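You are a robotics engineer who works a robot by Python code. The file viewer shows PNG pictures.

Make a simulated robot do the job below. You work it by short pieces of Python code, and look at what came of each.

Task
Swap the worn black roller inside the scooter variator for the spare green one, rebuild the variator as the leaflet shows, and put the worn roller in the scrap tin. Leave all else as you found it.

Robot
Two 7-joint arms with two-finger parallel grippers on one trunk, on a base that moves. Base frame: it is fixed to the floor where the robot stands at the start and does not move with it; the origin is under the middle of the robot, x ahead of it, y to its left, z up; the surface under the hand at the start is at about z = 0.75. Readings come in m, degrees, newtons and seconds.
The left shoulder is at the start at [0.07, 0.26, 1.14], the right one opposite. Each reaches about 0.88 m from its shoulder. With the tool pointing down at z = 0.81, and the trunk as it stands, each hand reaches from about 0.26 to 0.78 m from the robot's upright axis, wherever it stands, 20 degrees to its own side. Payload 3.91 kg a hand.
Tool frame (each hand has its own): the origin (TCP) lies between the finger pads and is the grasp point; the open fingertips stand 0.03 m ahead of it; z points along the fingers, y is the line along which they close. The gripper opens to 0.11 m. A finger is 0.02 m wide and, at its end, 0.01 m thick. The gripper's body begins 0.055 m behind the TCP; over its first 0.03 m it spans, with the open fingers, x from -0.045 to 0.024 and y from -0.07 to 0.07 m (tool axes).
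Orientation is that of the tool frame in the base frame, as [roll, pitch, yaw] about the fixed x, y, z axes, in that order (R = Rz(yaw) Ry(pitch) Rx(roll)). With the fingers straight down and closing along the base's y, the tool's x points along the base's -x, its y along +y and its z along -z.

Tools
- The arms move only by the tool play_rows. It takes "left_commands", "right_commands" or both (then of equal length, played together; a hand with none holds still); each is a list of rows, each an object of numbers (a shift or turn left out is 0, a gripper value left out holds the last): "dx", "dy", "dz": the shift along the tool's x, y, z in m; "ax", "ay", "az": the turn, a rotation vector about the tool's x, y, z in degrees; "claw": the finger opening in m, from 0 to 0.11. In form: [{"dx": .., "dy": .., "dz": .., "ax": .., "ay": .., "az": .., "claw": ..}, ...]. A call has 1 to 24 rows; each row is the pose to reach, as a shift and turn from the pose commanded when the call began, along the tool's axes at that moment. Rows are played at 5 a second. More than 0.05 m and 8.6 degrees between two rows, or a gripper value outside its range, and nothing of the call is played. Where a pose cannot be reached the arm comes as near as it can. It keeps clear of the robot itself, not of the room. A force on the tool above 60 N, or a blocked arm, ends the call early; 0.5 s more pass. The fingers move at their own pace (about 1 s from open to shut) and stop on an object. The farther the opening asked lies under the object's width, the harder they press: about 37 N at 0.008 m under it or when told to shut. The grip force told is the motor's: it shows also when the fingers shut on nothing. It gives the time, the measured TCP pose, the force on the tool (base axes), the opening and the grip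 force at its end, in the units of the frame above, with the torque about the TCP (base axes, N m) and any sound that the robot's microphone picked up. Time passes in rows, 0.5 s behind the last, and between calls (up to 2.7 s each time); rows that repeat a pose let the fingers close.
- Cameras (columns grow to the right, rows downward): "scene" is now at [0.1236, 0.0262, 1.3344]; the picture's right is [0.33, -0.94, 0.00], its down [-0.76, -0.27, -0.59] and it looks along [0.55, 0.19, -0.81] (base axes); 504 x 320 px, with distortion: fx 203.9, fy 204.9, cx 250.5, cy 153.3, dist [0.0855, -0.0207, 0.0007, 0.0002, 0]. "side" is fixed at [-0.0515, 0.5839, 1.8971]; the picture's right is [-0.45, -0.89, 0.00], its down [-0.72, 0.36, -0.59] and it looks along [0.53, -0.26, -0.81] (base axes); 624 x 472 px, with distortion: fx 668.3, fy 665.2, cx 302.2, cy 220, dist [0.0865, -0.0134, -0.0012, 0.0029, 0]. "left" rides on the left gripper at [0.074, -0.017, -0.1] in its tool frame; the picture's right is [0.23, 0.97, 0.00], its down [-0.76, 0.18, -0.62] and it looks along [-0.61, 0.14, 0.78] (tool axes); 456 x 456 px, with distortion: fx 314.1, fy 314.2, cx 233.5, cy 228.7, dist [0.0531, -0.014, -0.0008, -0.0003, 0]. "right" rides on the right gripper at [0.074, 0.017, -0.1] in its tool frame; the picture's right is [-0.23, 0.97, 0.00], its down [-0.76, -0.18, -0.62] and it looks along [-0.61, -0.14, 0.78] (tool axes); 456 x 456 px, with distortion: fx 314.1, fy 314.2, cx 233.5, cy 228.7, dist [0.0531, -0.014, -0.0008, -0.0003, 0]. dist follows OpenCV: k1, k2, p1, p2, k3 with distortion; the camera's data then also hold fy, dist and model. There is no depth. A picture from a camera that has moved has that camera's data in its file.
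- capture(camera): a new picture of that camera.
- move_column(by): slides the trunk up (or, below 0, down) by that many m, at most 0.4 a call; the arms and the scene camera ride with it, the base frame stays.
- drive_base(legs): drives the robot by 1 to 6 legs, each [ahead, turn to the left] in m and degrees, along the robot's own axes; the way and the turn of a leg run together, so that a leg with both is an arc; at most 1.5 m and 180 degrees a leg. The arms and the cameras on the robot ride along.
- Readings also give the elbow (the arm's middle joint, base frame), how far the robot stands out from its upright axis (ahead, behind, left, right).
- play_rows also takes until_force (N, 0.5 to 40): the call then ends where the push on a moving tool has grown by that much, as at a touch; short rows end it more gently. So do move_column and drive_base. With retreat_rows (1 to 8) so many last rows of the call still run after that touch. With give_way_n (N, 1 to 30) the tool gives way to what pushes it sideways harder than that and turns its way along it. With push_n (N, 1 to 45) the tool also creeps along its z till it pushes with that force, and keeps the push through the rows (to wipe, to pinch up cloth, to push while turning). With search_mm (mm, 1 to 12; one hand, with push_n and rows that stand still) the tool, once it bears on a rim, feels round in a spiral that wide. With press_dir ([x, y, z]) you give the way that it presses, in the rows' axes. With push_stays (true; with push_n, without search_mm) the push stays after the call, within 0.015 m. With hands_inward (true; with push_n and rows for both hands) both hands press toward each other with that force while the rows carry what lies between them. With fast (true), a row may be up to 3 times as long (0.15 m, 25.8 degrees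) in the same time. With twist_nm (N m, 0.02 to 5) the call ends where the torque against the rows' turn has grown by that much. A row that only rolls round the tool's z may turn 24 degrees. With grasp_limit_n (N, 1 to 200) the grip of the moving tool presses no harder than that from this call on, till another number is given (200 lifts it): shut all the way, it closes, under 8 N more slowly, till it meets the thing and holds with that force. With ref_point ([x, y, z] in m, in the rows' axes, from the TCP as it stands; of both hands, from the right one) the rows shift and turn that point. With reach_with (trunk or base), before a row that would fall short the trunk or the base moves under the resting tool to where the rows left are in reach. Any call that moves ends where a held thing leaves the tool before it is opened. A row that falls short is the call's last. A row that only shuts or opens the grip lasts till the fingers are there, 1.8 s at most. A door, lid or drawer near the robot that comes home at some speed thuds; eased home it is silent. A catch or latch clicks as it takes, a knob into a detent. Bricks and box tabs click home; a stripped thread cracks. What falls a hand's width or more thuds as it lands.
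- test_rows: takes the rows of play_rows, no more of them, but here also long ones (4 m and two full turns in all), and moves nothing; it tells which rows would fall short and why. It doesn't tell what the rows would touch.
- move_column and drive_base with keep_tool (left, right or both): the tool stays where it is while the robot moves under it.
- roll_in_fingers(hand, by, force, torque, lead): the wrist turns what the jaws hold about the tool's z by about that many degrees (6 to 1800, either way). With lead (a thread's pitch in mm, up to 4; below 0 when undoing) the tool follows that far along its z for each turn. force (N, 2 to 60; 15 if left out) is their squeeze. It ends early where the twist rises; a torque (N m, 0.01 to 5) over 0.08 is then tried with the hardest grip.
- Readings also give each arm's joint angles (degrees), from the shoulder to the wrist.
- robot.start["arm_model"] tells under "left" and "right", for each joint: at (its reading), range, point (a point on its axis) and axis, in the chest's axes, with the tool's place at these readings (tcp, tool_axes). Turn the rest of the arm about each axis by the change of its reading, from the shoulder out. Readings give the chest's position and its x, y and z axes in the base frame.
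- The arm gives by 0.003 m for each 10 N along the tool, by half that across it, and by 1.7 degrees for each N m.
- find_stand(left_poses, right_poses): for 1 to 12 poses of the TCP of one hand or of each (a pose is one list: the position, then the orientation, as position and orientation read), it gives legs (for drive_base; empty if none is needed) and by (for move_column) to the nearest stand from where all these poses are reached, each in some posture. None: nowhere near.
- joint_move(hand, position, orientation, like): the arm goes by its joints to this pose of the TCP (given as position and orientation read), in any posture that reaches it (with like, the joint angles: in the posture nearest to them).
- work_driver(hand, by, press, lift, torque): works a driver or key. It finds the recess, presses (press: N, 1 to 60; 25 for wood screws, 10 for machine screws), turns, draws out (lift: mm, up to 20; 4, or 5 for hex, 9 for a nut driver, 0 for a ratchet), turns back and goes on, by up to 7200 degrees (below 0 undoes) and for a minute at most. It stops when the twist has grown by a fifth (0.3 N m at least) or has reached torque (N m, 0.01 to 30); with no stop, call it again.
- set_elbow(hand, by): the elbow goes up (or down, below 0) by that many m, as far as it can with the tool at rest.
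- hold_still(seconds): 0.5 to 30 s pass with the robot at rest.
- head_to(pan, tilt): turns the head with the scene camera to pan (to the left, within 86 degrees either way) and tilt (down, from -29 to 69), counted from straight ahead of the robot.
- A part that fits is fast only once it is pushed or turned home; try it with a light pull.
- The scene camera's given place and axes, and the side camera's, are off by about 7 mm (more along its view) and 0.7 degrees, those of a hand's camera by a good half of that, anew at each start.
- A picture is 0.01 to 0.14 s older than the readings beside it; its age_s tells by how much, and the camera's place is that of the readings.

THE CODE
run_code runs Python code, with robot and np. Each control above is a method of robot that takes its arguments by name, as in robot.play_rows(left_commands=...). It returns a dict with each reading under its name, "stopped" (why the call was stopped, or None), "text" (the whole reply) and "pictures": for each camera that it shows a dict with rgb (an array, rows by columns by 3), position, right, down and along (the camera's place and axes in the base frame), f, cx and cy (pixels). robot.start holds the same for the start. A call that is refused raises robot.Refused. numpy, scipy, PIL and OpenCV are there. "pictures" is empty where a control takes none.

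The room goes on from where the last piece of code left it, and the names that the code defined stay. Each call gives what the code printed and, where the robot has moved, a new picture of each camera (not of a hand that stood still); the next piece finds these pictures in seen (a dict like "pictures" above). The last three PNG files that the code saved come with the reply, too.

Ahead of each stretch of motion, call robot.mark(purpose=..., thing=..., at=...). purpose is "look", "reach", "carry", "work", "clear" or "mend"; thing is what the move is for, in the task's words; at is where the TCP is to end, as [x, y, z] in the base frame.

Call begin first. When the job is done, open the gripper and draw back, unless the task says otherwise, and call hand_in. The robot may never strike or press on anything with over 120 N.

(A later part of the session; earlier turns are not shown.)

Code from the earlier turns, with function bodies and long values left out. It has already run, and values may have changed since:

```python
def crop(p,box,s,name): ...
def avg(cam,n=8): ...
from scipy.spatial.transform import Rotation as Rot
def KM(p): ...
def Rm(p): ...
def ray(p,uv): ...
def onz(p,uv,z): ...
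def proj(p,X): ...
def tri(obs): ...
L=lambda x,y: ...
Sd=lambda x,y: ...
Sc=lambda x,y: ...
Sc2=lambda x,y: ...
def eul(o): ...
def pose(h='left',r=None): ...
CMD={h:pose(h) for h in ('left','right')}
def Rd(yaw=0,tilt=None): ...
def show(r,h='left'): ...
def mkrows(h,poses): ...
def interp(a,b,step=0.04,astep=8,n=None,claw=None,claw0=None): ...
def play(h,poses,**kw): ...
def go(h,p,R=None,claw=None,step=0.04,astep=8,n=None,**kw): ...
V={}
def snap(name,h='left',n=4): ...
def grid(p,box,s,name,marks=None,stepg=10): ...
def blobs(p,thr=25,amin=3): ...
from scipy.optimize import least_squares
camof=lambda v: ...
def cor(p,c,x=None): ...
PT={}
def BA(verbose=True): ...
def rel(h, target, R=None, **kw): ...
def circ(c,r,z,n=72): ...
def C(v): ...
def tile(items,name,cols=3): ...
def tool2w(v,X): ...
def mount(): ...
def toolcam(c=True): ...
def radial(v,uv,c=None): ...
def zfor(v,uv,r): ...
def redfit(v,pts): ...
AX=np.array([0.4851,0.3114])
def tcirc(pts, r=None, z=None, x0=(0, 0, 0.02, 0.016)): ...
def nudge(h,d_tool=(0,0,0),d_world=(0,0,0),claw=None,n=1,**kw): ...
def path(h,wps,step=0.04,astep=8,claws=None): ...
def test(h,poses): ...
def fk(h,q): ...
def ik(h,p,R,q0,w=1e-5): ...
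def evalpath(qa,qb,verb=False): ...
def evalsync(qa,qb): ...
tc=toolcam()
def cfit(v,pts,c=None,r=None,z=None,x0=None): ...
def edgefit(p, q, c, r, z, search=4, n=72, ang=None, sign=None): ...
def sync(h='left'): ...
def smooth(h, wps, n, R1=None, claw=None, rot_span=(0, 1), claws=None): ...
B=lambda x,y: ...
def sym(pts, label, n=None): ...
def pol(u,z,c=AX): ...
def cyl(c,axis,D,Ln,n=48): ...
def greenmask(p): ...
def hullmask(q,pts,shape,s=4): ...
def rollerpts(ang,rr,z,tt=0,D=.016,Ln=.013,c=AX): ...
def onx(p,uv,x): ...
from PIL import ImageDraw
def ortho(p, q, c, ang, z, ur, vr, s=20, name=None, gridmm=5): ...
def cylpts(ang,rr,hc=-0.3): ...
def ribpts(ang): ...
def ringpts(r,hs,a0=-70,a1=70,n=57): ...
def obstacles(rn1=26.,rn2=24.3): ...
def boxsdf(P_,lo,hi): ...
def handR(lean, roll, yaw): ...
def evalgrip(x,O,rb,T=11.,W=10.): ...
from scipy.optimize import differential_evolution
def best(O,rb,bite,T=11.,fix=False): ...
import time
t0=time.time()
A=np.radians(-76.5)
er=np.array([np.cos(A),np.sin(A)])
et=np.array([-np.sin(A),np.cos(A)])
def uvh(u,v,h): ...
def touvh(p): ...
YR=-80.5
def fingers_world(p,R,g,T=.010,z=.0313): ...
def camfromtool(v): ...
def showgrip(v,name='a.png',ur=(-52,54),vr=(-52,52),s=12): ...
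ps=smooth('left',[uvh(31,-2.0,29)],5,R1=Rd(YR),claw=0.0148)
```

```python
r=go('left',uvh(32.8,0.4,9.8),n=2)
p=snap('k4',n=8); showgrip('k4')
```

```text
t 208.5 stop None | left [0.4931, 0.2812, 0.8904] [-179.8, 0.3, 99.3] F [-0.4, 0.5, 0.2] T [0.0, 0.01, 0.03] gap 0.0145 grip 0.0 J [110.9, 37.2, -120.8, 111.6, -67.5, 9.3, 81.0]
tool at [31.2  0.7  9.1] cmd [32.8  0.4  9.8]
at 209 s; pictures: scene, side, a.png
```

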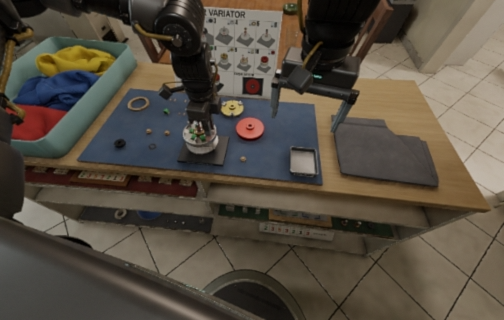

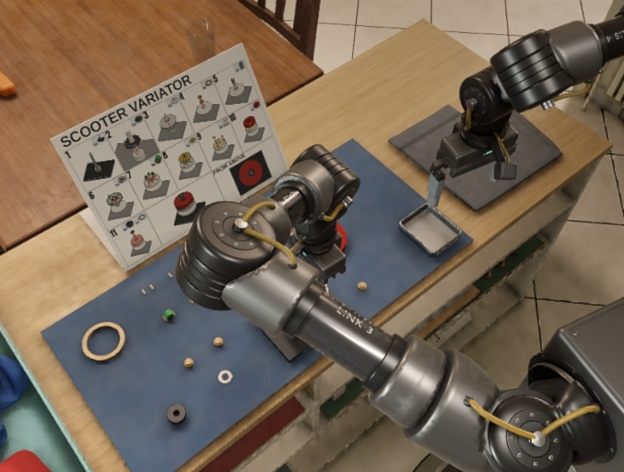

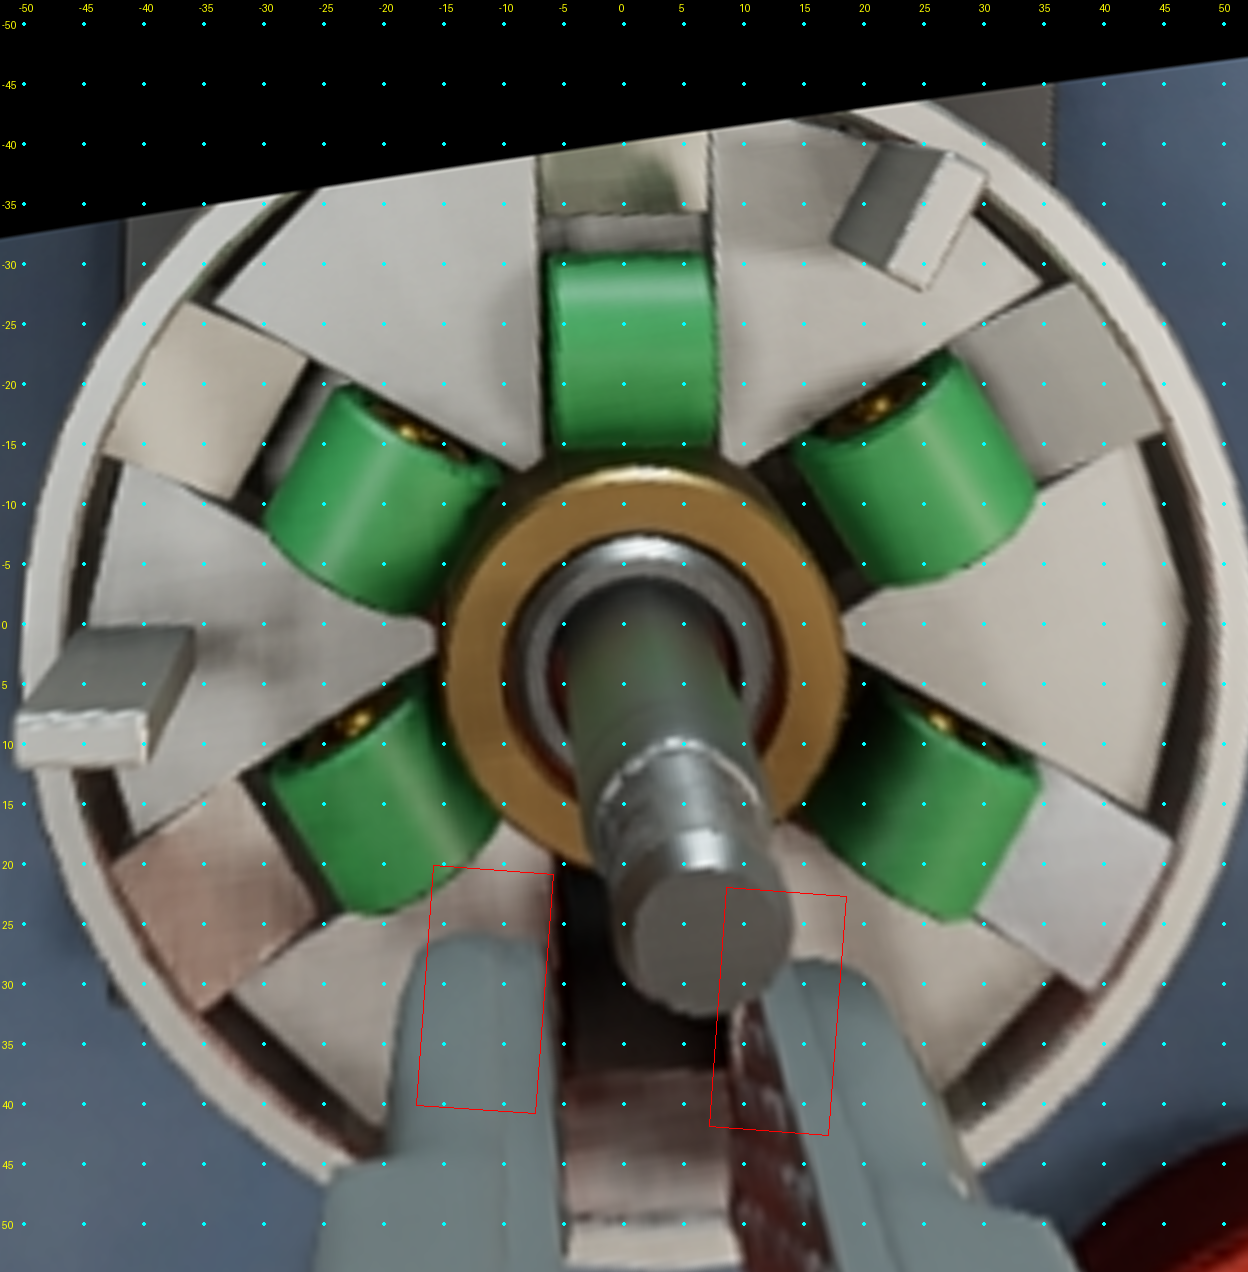

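```python
r=go('left',uvh(32.8,0.7,2.5),n=7,until_force=6)
p=snap('k5',n=8); showgrip('k5')
```

```text
t 210.8 stop None | left [0.4934, 0.2817, 0.8842] [-179.9, 0.1, 99.3] F [0.3, 0.0, 1.4] T [0.0, -0.01, -0.03] gap 0.0146 grip 0.1 J [110.1, 37.2, -120.9, 111.3, -67.1, 8.5, 80.8]
tool at [30.8  1.1  2.9] cmd [32.8  0.7  2.5]
at 211 s; pictures: scene, left, side, a.png
```

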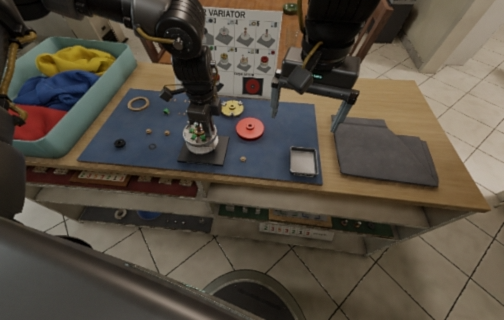

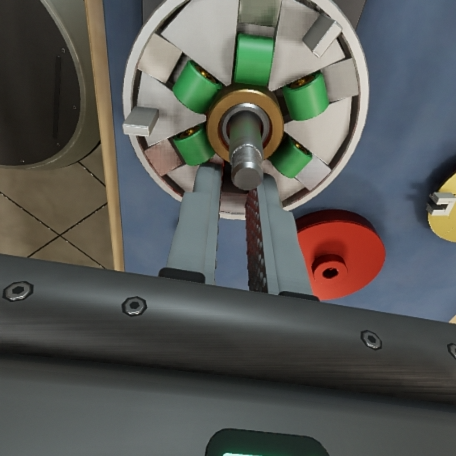

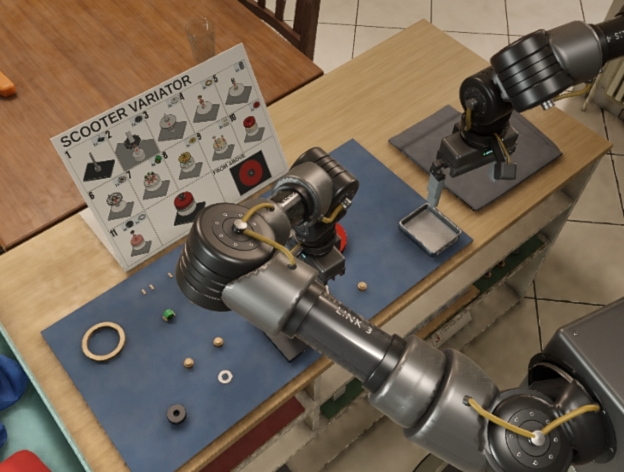

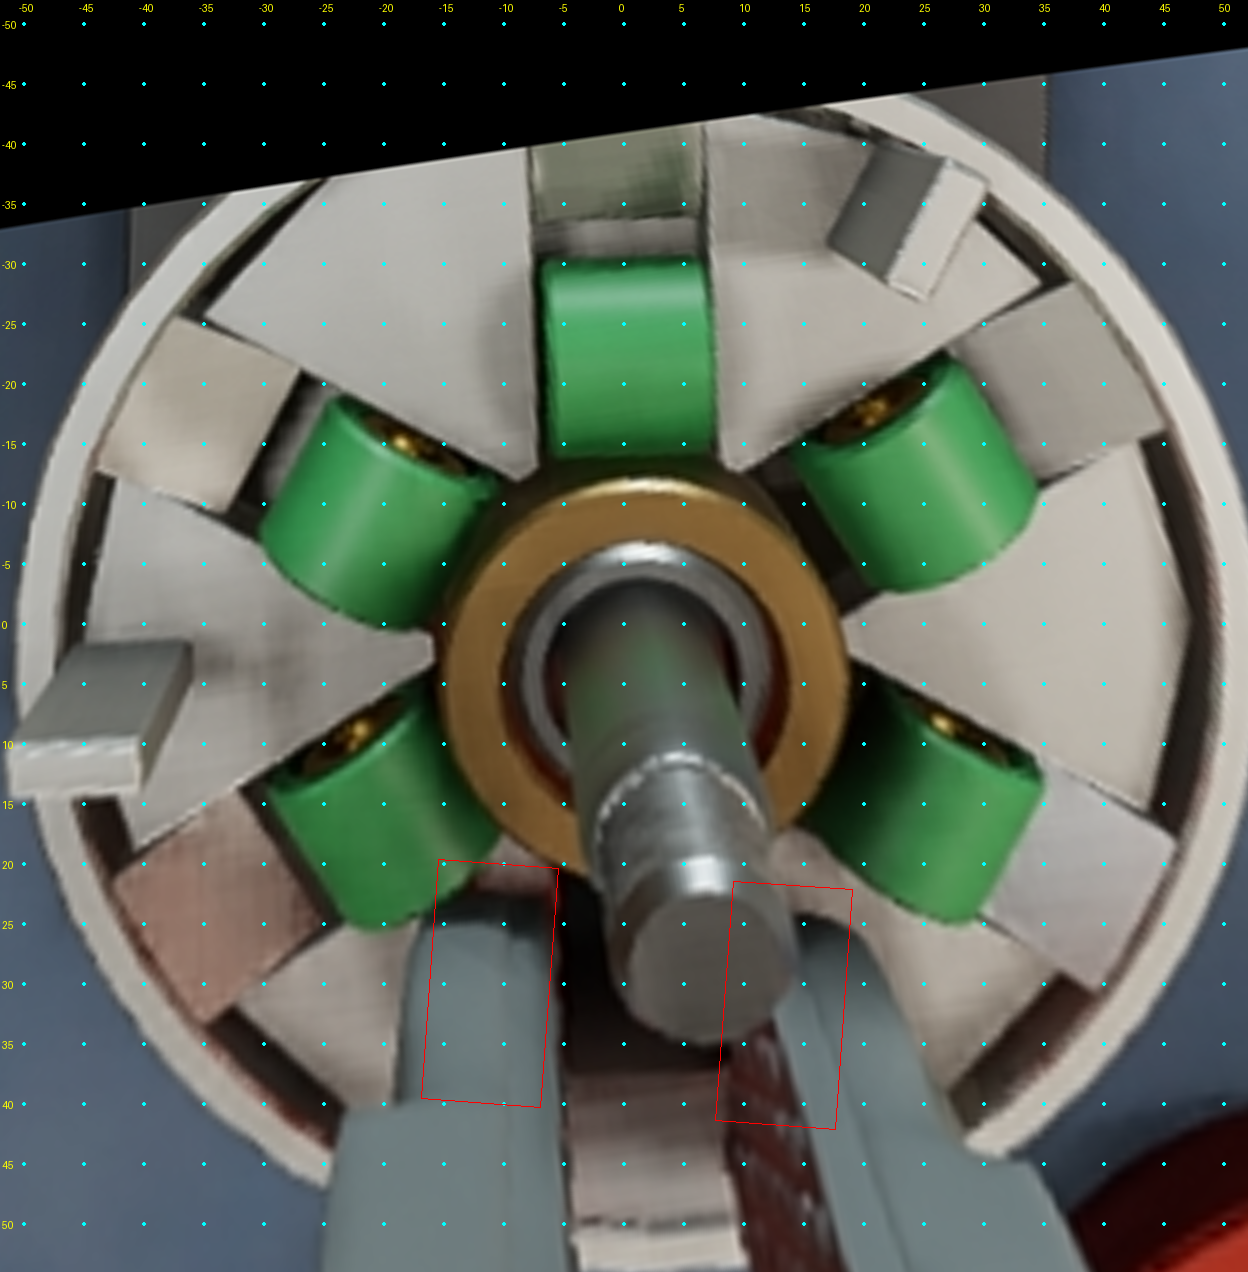

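```python
r=nudge('left',(0,0,0),claw=0.0,n=1,grasp_limit_n=10)
p=snap('k6',n=8); KPOSE=pose(); KCMD=CMD['left']
if 0.009<r['left_finger_gap']<0.014:
    robot.mark(purpose='carry',thing='worn black roller',at=[0.613,0.474,0.803])
    r=go('left',uvh(32.8,0.2,32),step=0.005,until_force=5)
    p=snap('k7',n=8)
tile([(V['k6'],(150,60,350,260),4),(p,(150,60,350,260),4)],'a.png',cols=2)
```

```text
t 212.1 stop None | left [0.4935, 0.2815, 0.8843] [-179.8, 0.0, 99.3] F [0.0, 0.6, 0.7] T [0.0, 0.04, 0.0] gap 0.0125 grip 11.1 J [110.1, 37.1, -120.9, 111.2, -67.2, 8.6, 80.8]
t 213.7 stop None | left [0.4916, 0.2807, 0.915] [-179.8, 0.1, 99.3] F [-0.1, 0.1, -0.6] T [-0.01, 0.03, 0.03] gap 0.0124 grip 10.6 J [113.4, 37.6, -119.3, 112.3, -69.6, 11.8, 81.5]
at 214 s; pictures: scene, left, side, a.png
```

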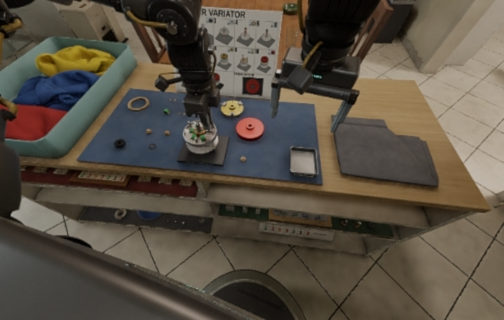

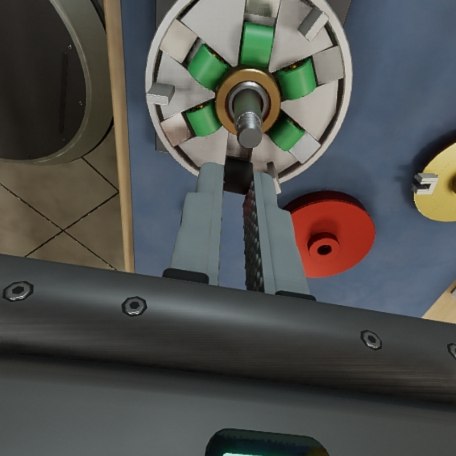

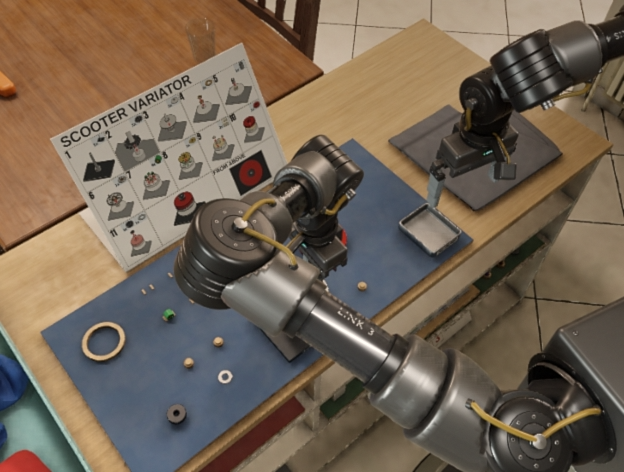

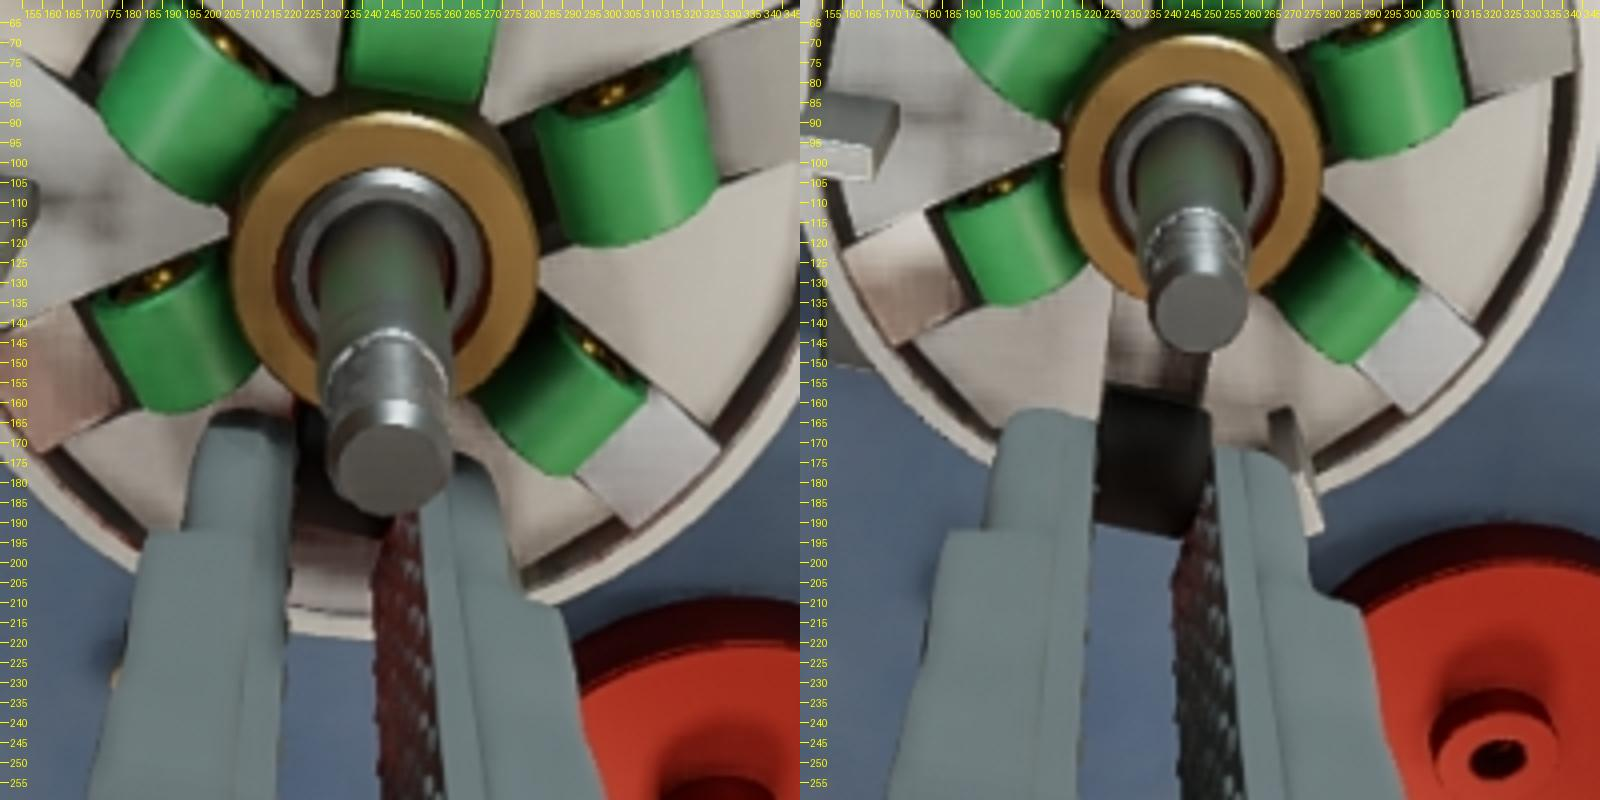

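```python
def rollerfit(q,near,far,x0,fixz=None):
    # centre (x,z) in the tool frame from the two silhouette lines
    out=[]
    for uv in (near,far):
        o,d=ray(q,uv); out.append((o[[0,2]],d[[0,2]]/np.linalg.norm(d[[0,2]])))
    def f(x):
        r_=[]
        for (o,d) in out:
            w=x-o; r_.append(abs(w[0]*d[1]-w[1]*d[0])-.008)
        return r_+([x[1]-fixz] if fixz else [])
    return least_squares(f,x0,x_scale=.001).x
print(rollerfit(tc,(238,157.7),(233,192),[.004,.033]),rollerfit(tc,(238,157.7),(233,192),[.004,.033],.0335))
CR=(PT['a3']+PT['a4'])[:2]/2; print(CR)
YC=-76.5; xr=Rd(YC).apply([1,0,0])[:2]
CRT=CR-xr*0.0037
robot.mark(purpose='carry',thing='worn black roller',at=[*CRT,0.803])
CMD['left']=(uvh(31.2,0.2,32.5),Rd(YR))
ps=smooth('left',[uvh(33,2,62),[.535,.325,.952],[.59,.42,.92],[*CRT,.86],[*CRT,.822]],15,R1=Rd(YC))
r=play('left',ps)
p=snap('k8',n=8); 
im=ortho(p,camfromtool('k8'),CR,-76.5,.7635,(-85,30),(-35,35),12,'a.png')
```

```text
[0.006  0.0293] [0.0038 0.0335]
[0.6131 0.4743]
t 217.0 stop None | left [0.6143, 0.4699, 0.8202] [179.7, 0.1, 103.4] F [0.4, 0.1, -0.7] T [0.0, 0.01, -0.03] gap 0.0124 grip 10.7 J [98.2, 37.8, -127.6, 59.9, -63.9, 21.4, 38.4]
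at 217 s; pictures: scene, left, side, a.png
```

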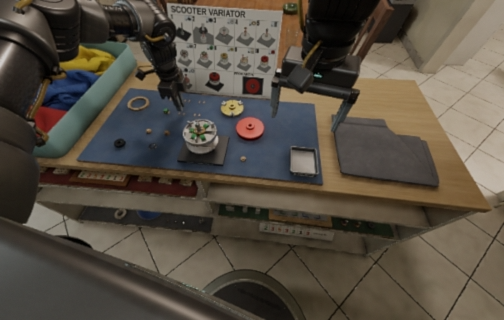

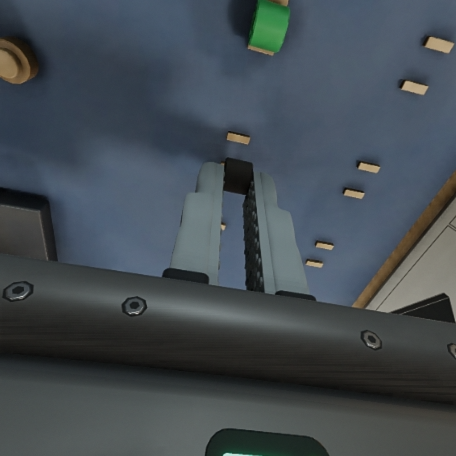

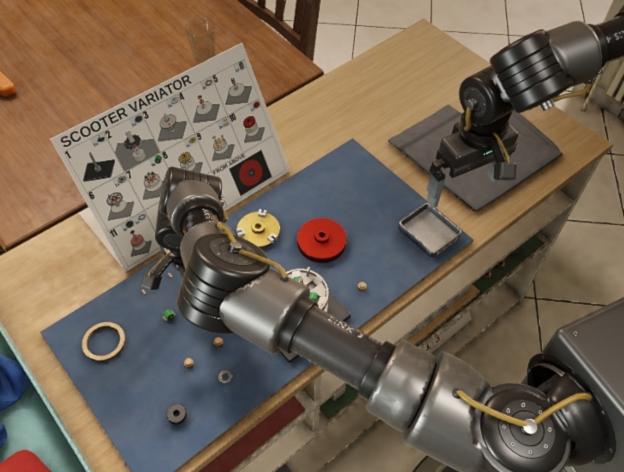

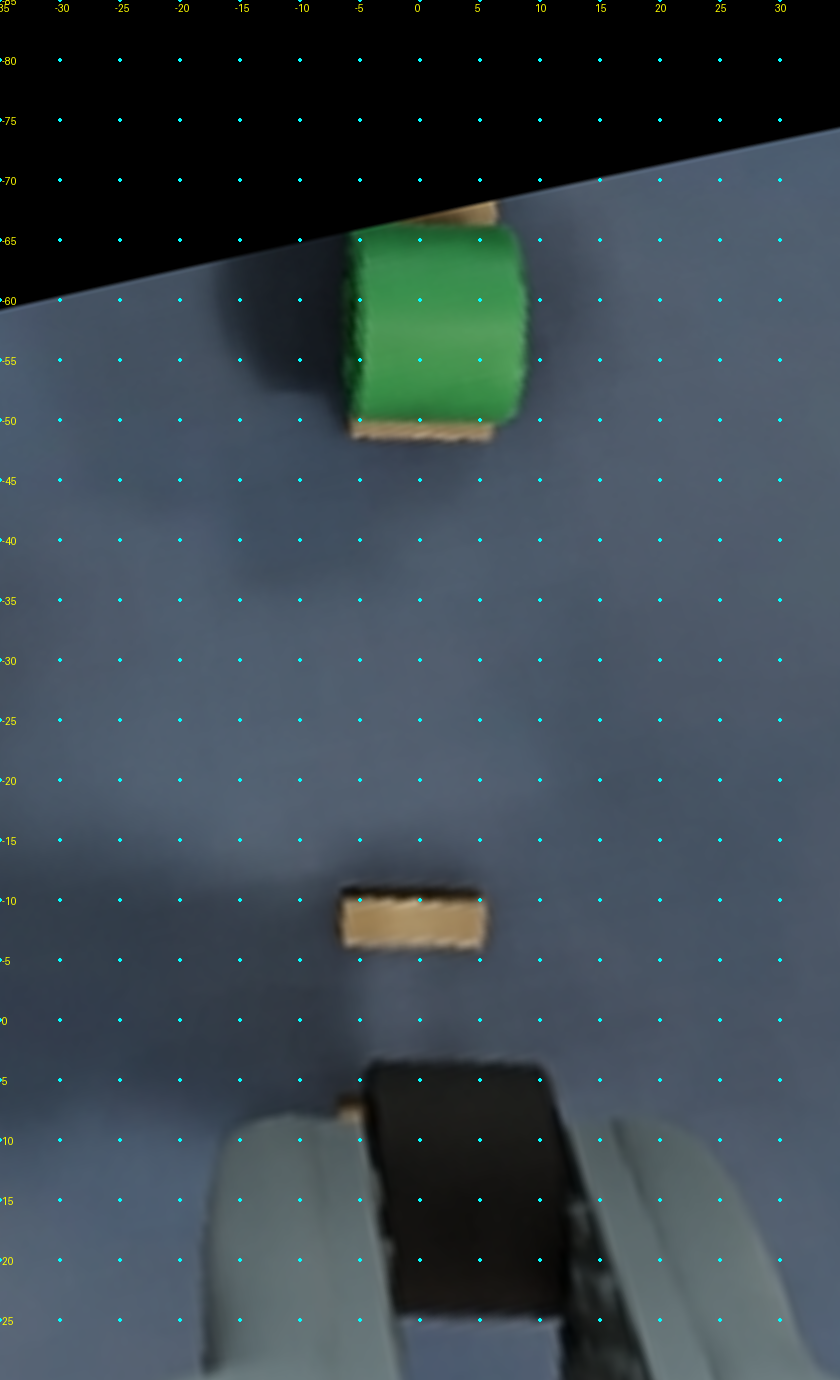

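```python
r=nudge('left',(0,-0.0005,0.026),n=9,until_force=2.5)
p=snap('k9',n=4); crop(p,(170,110,310,230),7,'a.png')
```

```text
t 219.3 stop stopped in row 9 (left hand): the force on the tool changed by as much as was asked; the commanded pose now lies on the row's line, as far along as the tool got | left [0.6144, 0.4696, 0.801] [179.7, 0.1, 103.4] F [0.1, -0.1, 0.9] T [0.04, 0.0, 0.0] gap 0.0124 grip 11.2 J [95.7, 37.4, -127.2, 58.4, -62.3, 20.9, 38.2]
at 219 s; pictures: scene, left, side, a.png
```

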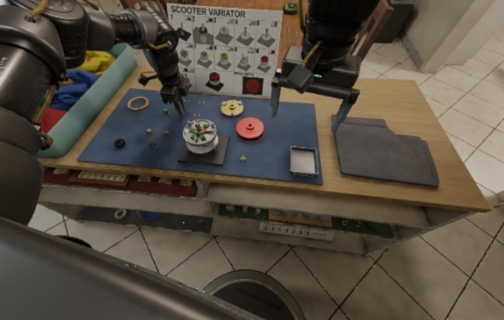

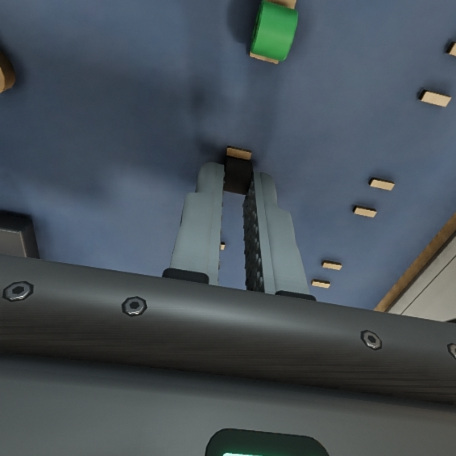

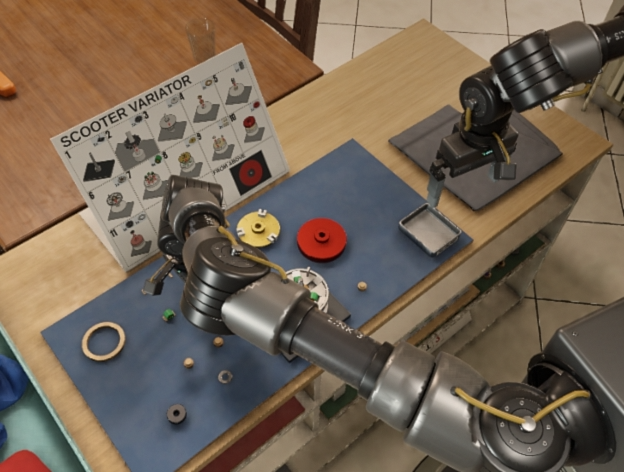

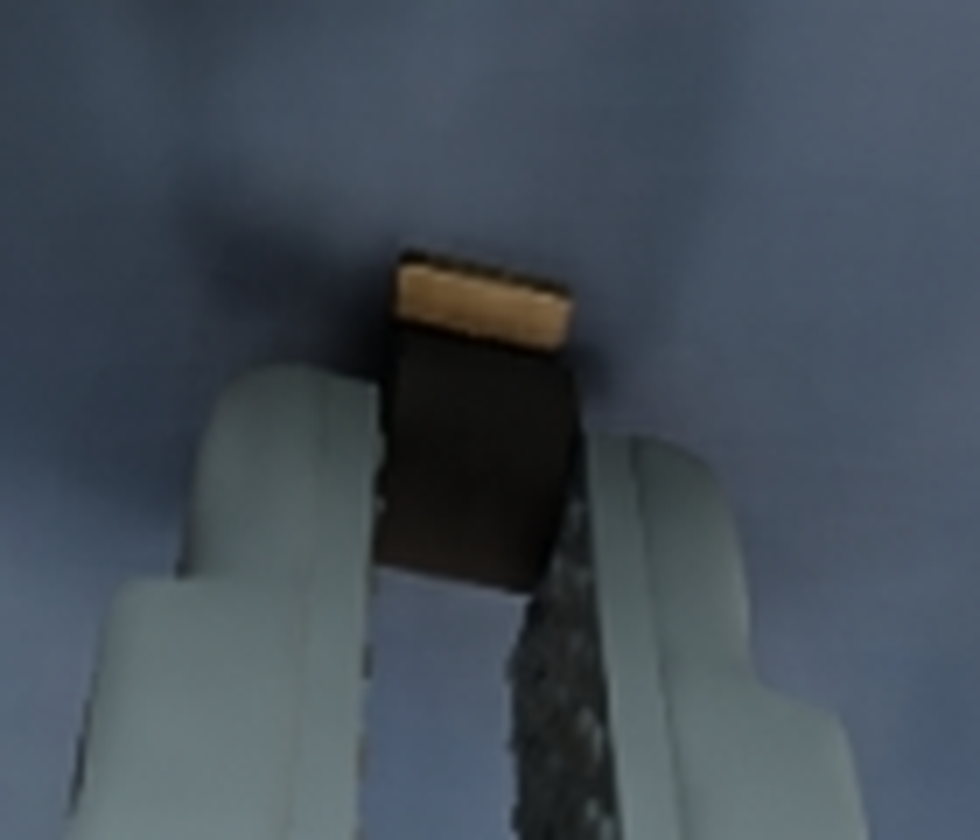

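```python
BDOWN=np.array([0.6144,0.4696,0.801]); CMD['left']=(BDOWN.copy(),Rd(YC))
GR=BDOWN+np.r_[er*(-0.0594)+et*0.0008,0.0015]
robot.mark(purpose='clear',thing='worn black roller',at=list(BDOWN+[0,0,.016]))
r=play('left',[(BDOWN,Rd(YC),0.023),(BDOWN+[0,0,.003],Rd(YC),0.023),(BDOWN+[0,0,.014],Rd(YC),0.023)])
robot.mark(purpose='reach',thing='spare green roller',at=list(GR))
mid=(BDOWN+GR)/2
ps=smooth('left',[mid+[0,0,.022],GR+[0,0,.017],GR+[0,0,.011]],5)
r=play('left',ps)
p=snap('g1',n=4)
gx=np.array([0.005,0,0.0328+.011])
grid(p,(170,110,310,260),7,'a.png',marks=proj(tc,np.r_[cyl(gx,90,.016,.013)]))
```

```text
t 220.6 stop None | left [0.6111, 0.472, 0.8136] [179.7, 0.1, 103.4] F [-0.5, 0.0, 0.8] T [0.0, -0.03, 0.05] gap 0.0232 grip 0.0 J [95.6, 38.7, -122.0, 58.5, -67.0, 18.2, 35.7]
t 222.0 stop None | left [0.5997, 0.5279, 0.8121] [179.8, 0.1, 103.4] F [0.3, 0.0, -0.1] T [0.0, 0.01, 0.01] gap 0.0232 grip 0.0 J [95.2, 41.9, -124.4, 52.9, -66.4, 21.3, 27.8]
at 222 s; pictures: scene, left, side, a.png
```

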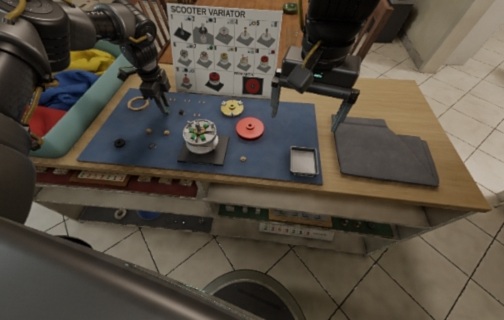

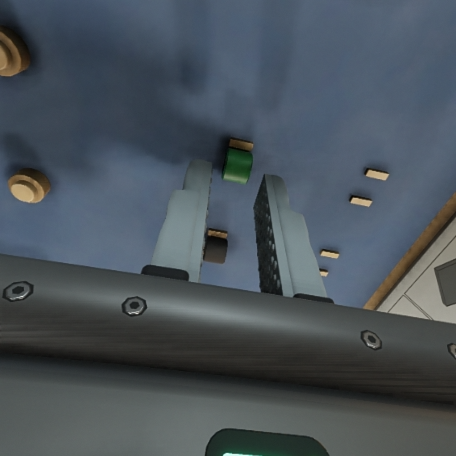

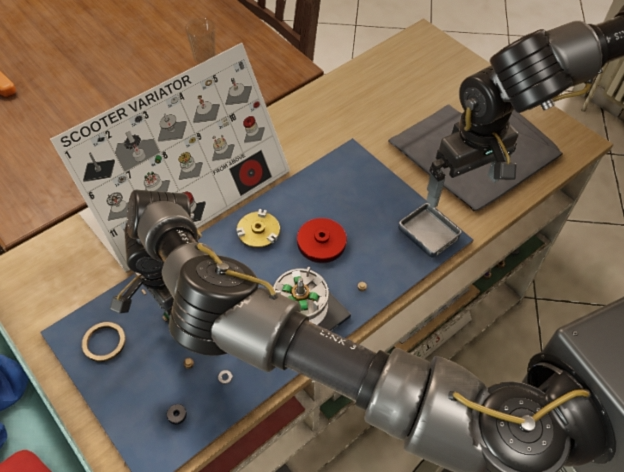

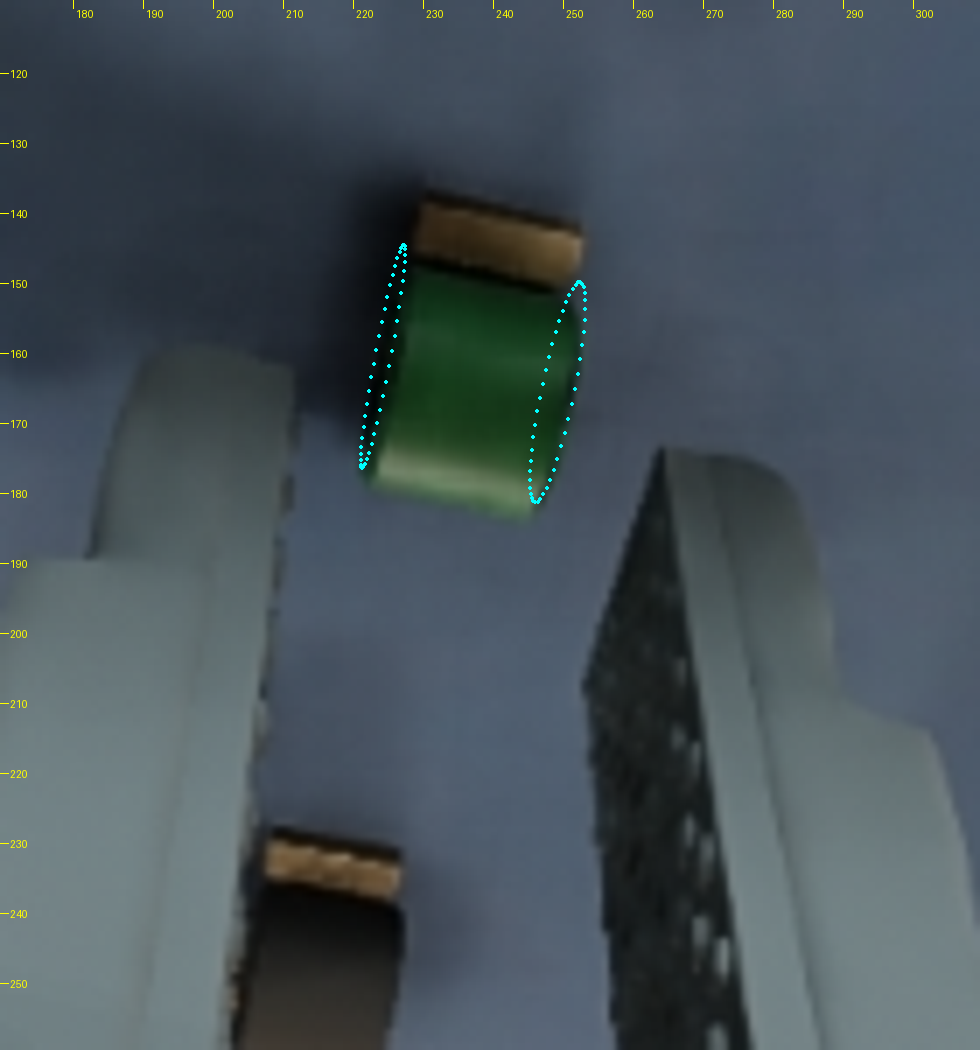

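```python
r=nudge('left',(0,0.0,0.0103),n=3,claw=0.019)
r=nudge('left',(0,0,0),claw=0.0,n=1,grasp_limit_n=10)
p=snap('g2',n=4); GZ=r['left_position'][2]
robot.mark(purpose='carry',thing='spare green roller',at=list(uvh(30.5,1,4)))
r=nudge('left',(0,0,-0.012),n=3)
p=snap('g3',n=4)
tile([(V['g2'],(190,130,290,220),7),(V['g3'],(190,130,290,220),7),(V['k7'],(190,130,290,220),7)],'a.png',cols=2)
showgrip('k7','b.png')
```

```text
t 223.4 stop None | left [0.6019, 0.5282, 0.8027] [179.8, 0.2, 103.4] F [-0.1, -0.4, 0.1] T [-0.01, 0.03, -0.04] gap 0.0201 grip 0.1 J [93.9, 41.3, -124.4, 51.6, -65.6, 21.6, 27.6]
t 224.4 stop None | left [0.6019, 0.5285, 0.8023] [179.9, 0.1, 103.3] F [-0.9, -0.8, 1.2] T [-0.04, 0.03, -0.01] gap 0.0125 grip 10.7 J [93.8, 41.2, -124.4, 51.4, -65.5, 21.7, 27.5]
t 225.4 stop None | left [0.6016, 0.5286, 0.8153] [179.8, 0.1, 103.3] F [0.6, 0.6, 0.2] T [0.0, -0.01, 0.03] gap 0.0124 grip 11.0 J [95.3, 41.6, -124.3, 52.1, -66.9, 21.7, 27.2]
tool at [31.4 -0.8 33.7] cmd [-183.   163.5  -66.1]
at 225 s; pictures: scene, left, side, a.png, b.png
```

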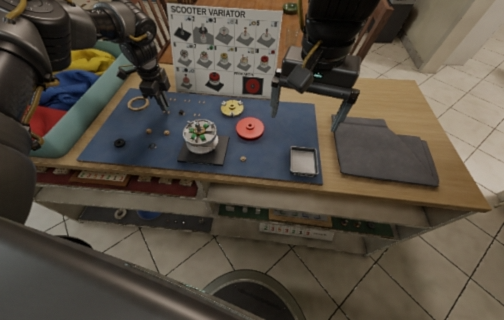

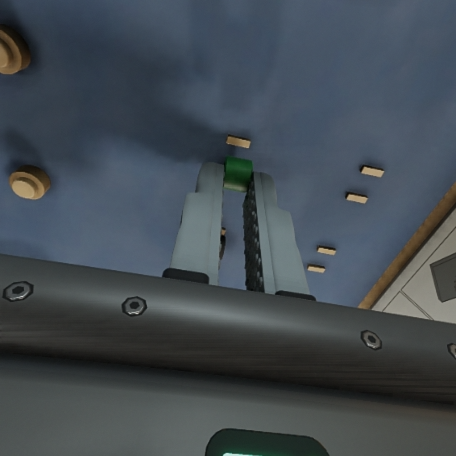

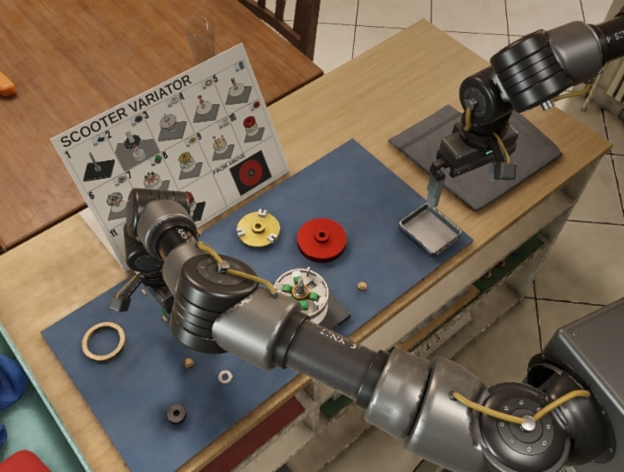

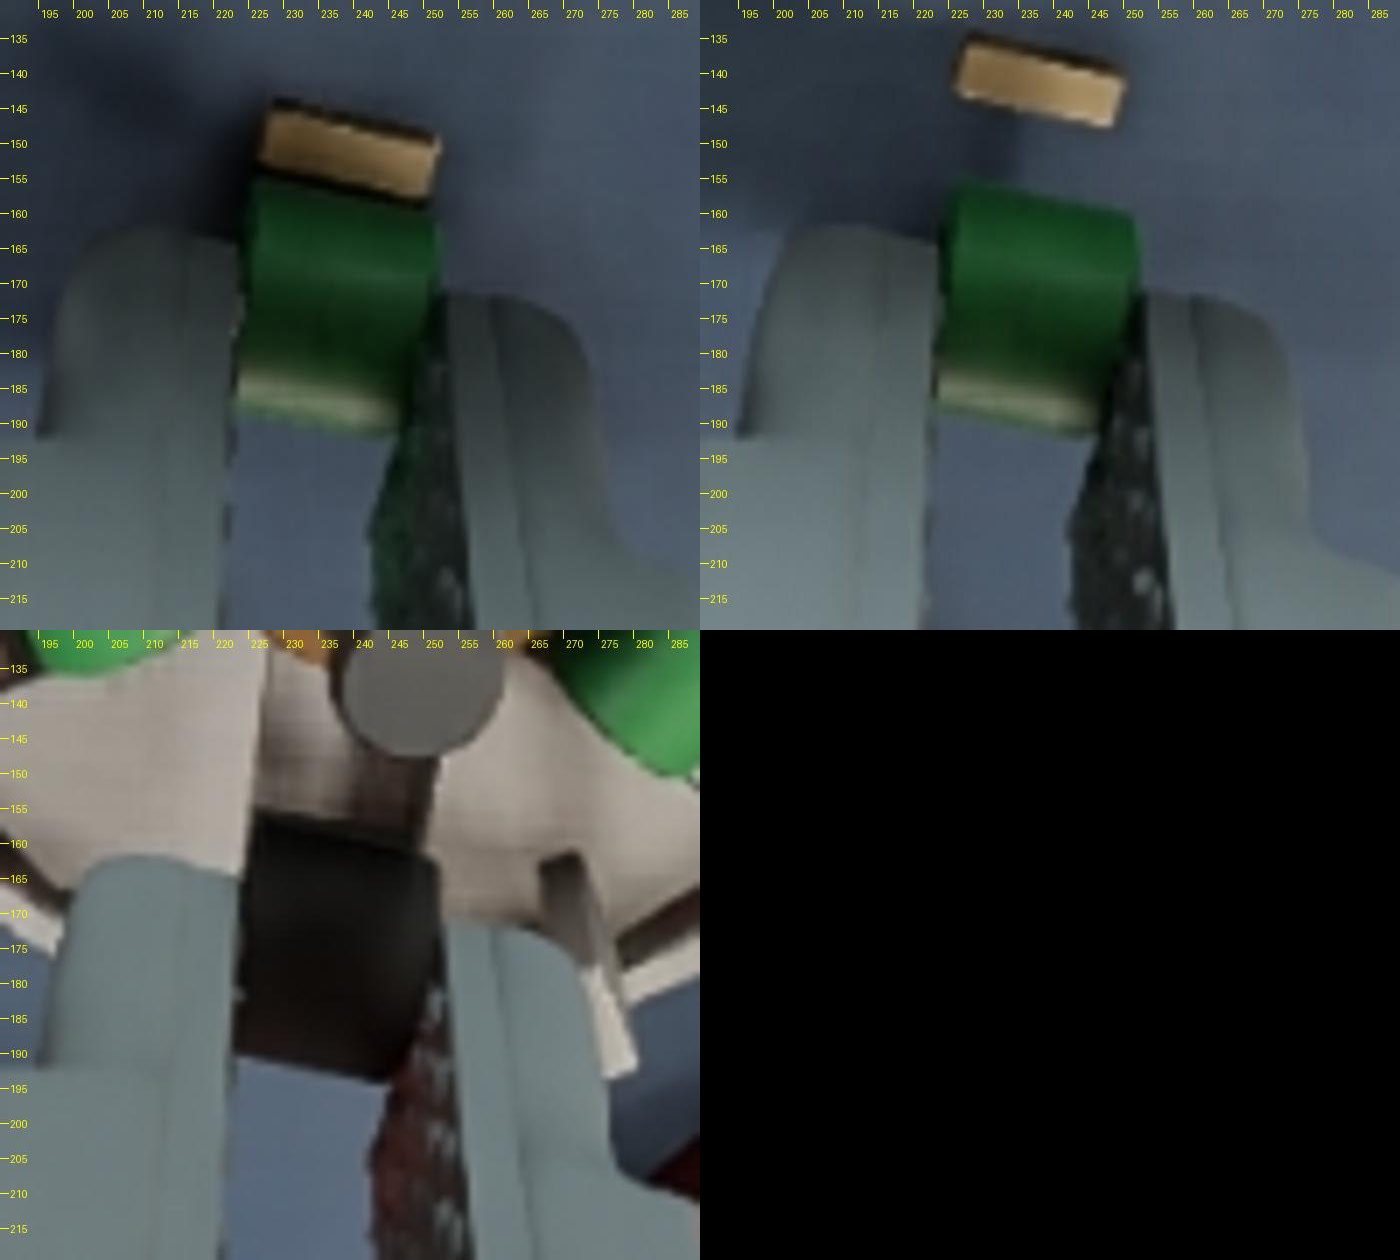

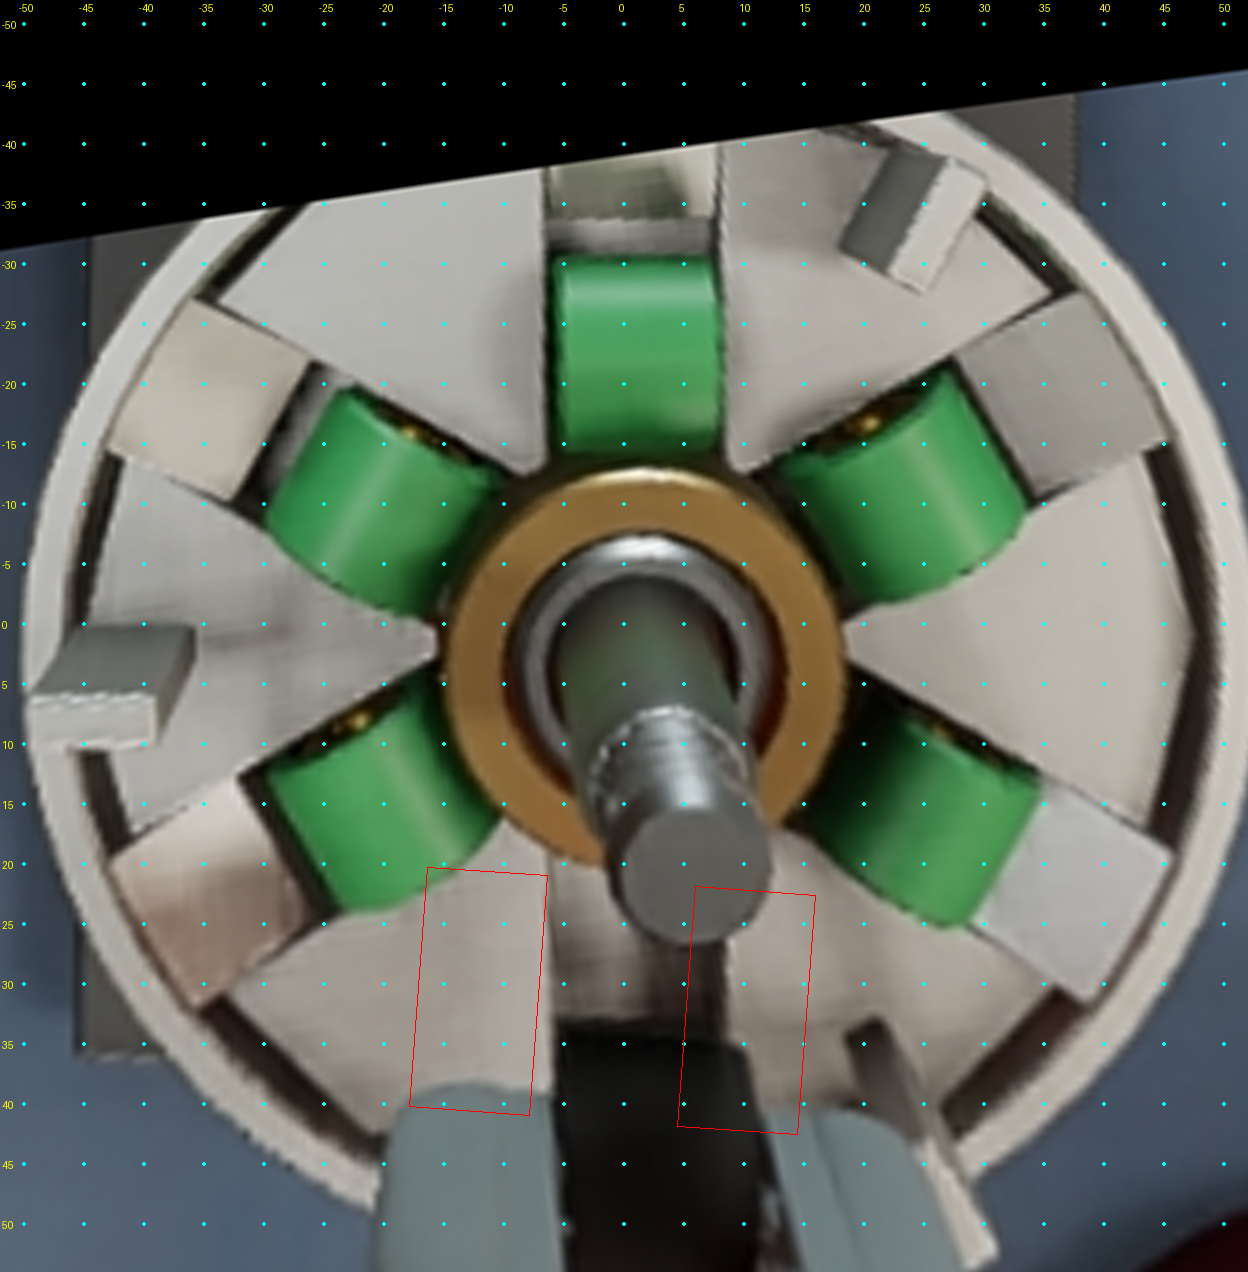

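```python
YG=-77
CMD['left']=(np.array([0.6014,0.5285,0.8150]),Rd(YC))
tgt=uvh(31.3,-0.3,31)
ps=smooth('left',[[.598,.515,.86],[.575,.42,.93],[.53,.32,.955],uvh(31.3,0,62),uvh(31.3,-.3,44),tgt],17,R1=Rd(YG))
r=play('left',ps)
p=snap('g4',n=8); showgrip('g4')
```

```text
t 229.3 stop None | left [0.493, 0.2802, 0.9137] [-179.9, 0.1, 102.9] F [-0.5, -0.7, -0.1] T [0.01, 0.02, 0.02] gap 0.0124 grip 10.2 J [113.8, 37.3, -119.7, 112.4, -69.3, 11.9, 85.3]
tool at [32.2  0.4 32.4] cmd [31.3 -0.3 31. ]
at 229 s; pictures: scene, left, side, a.png
```

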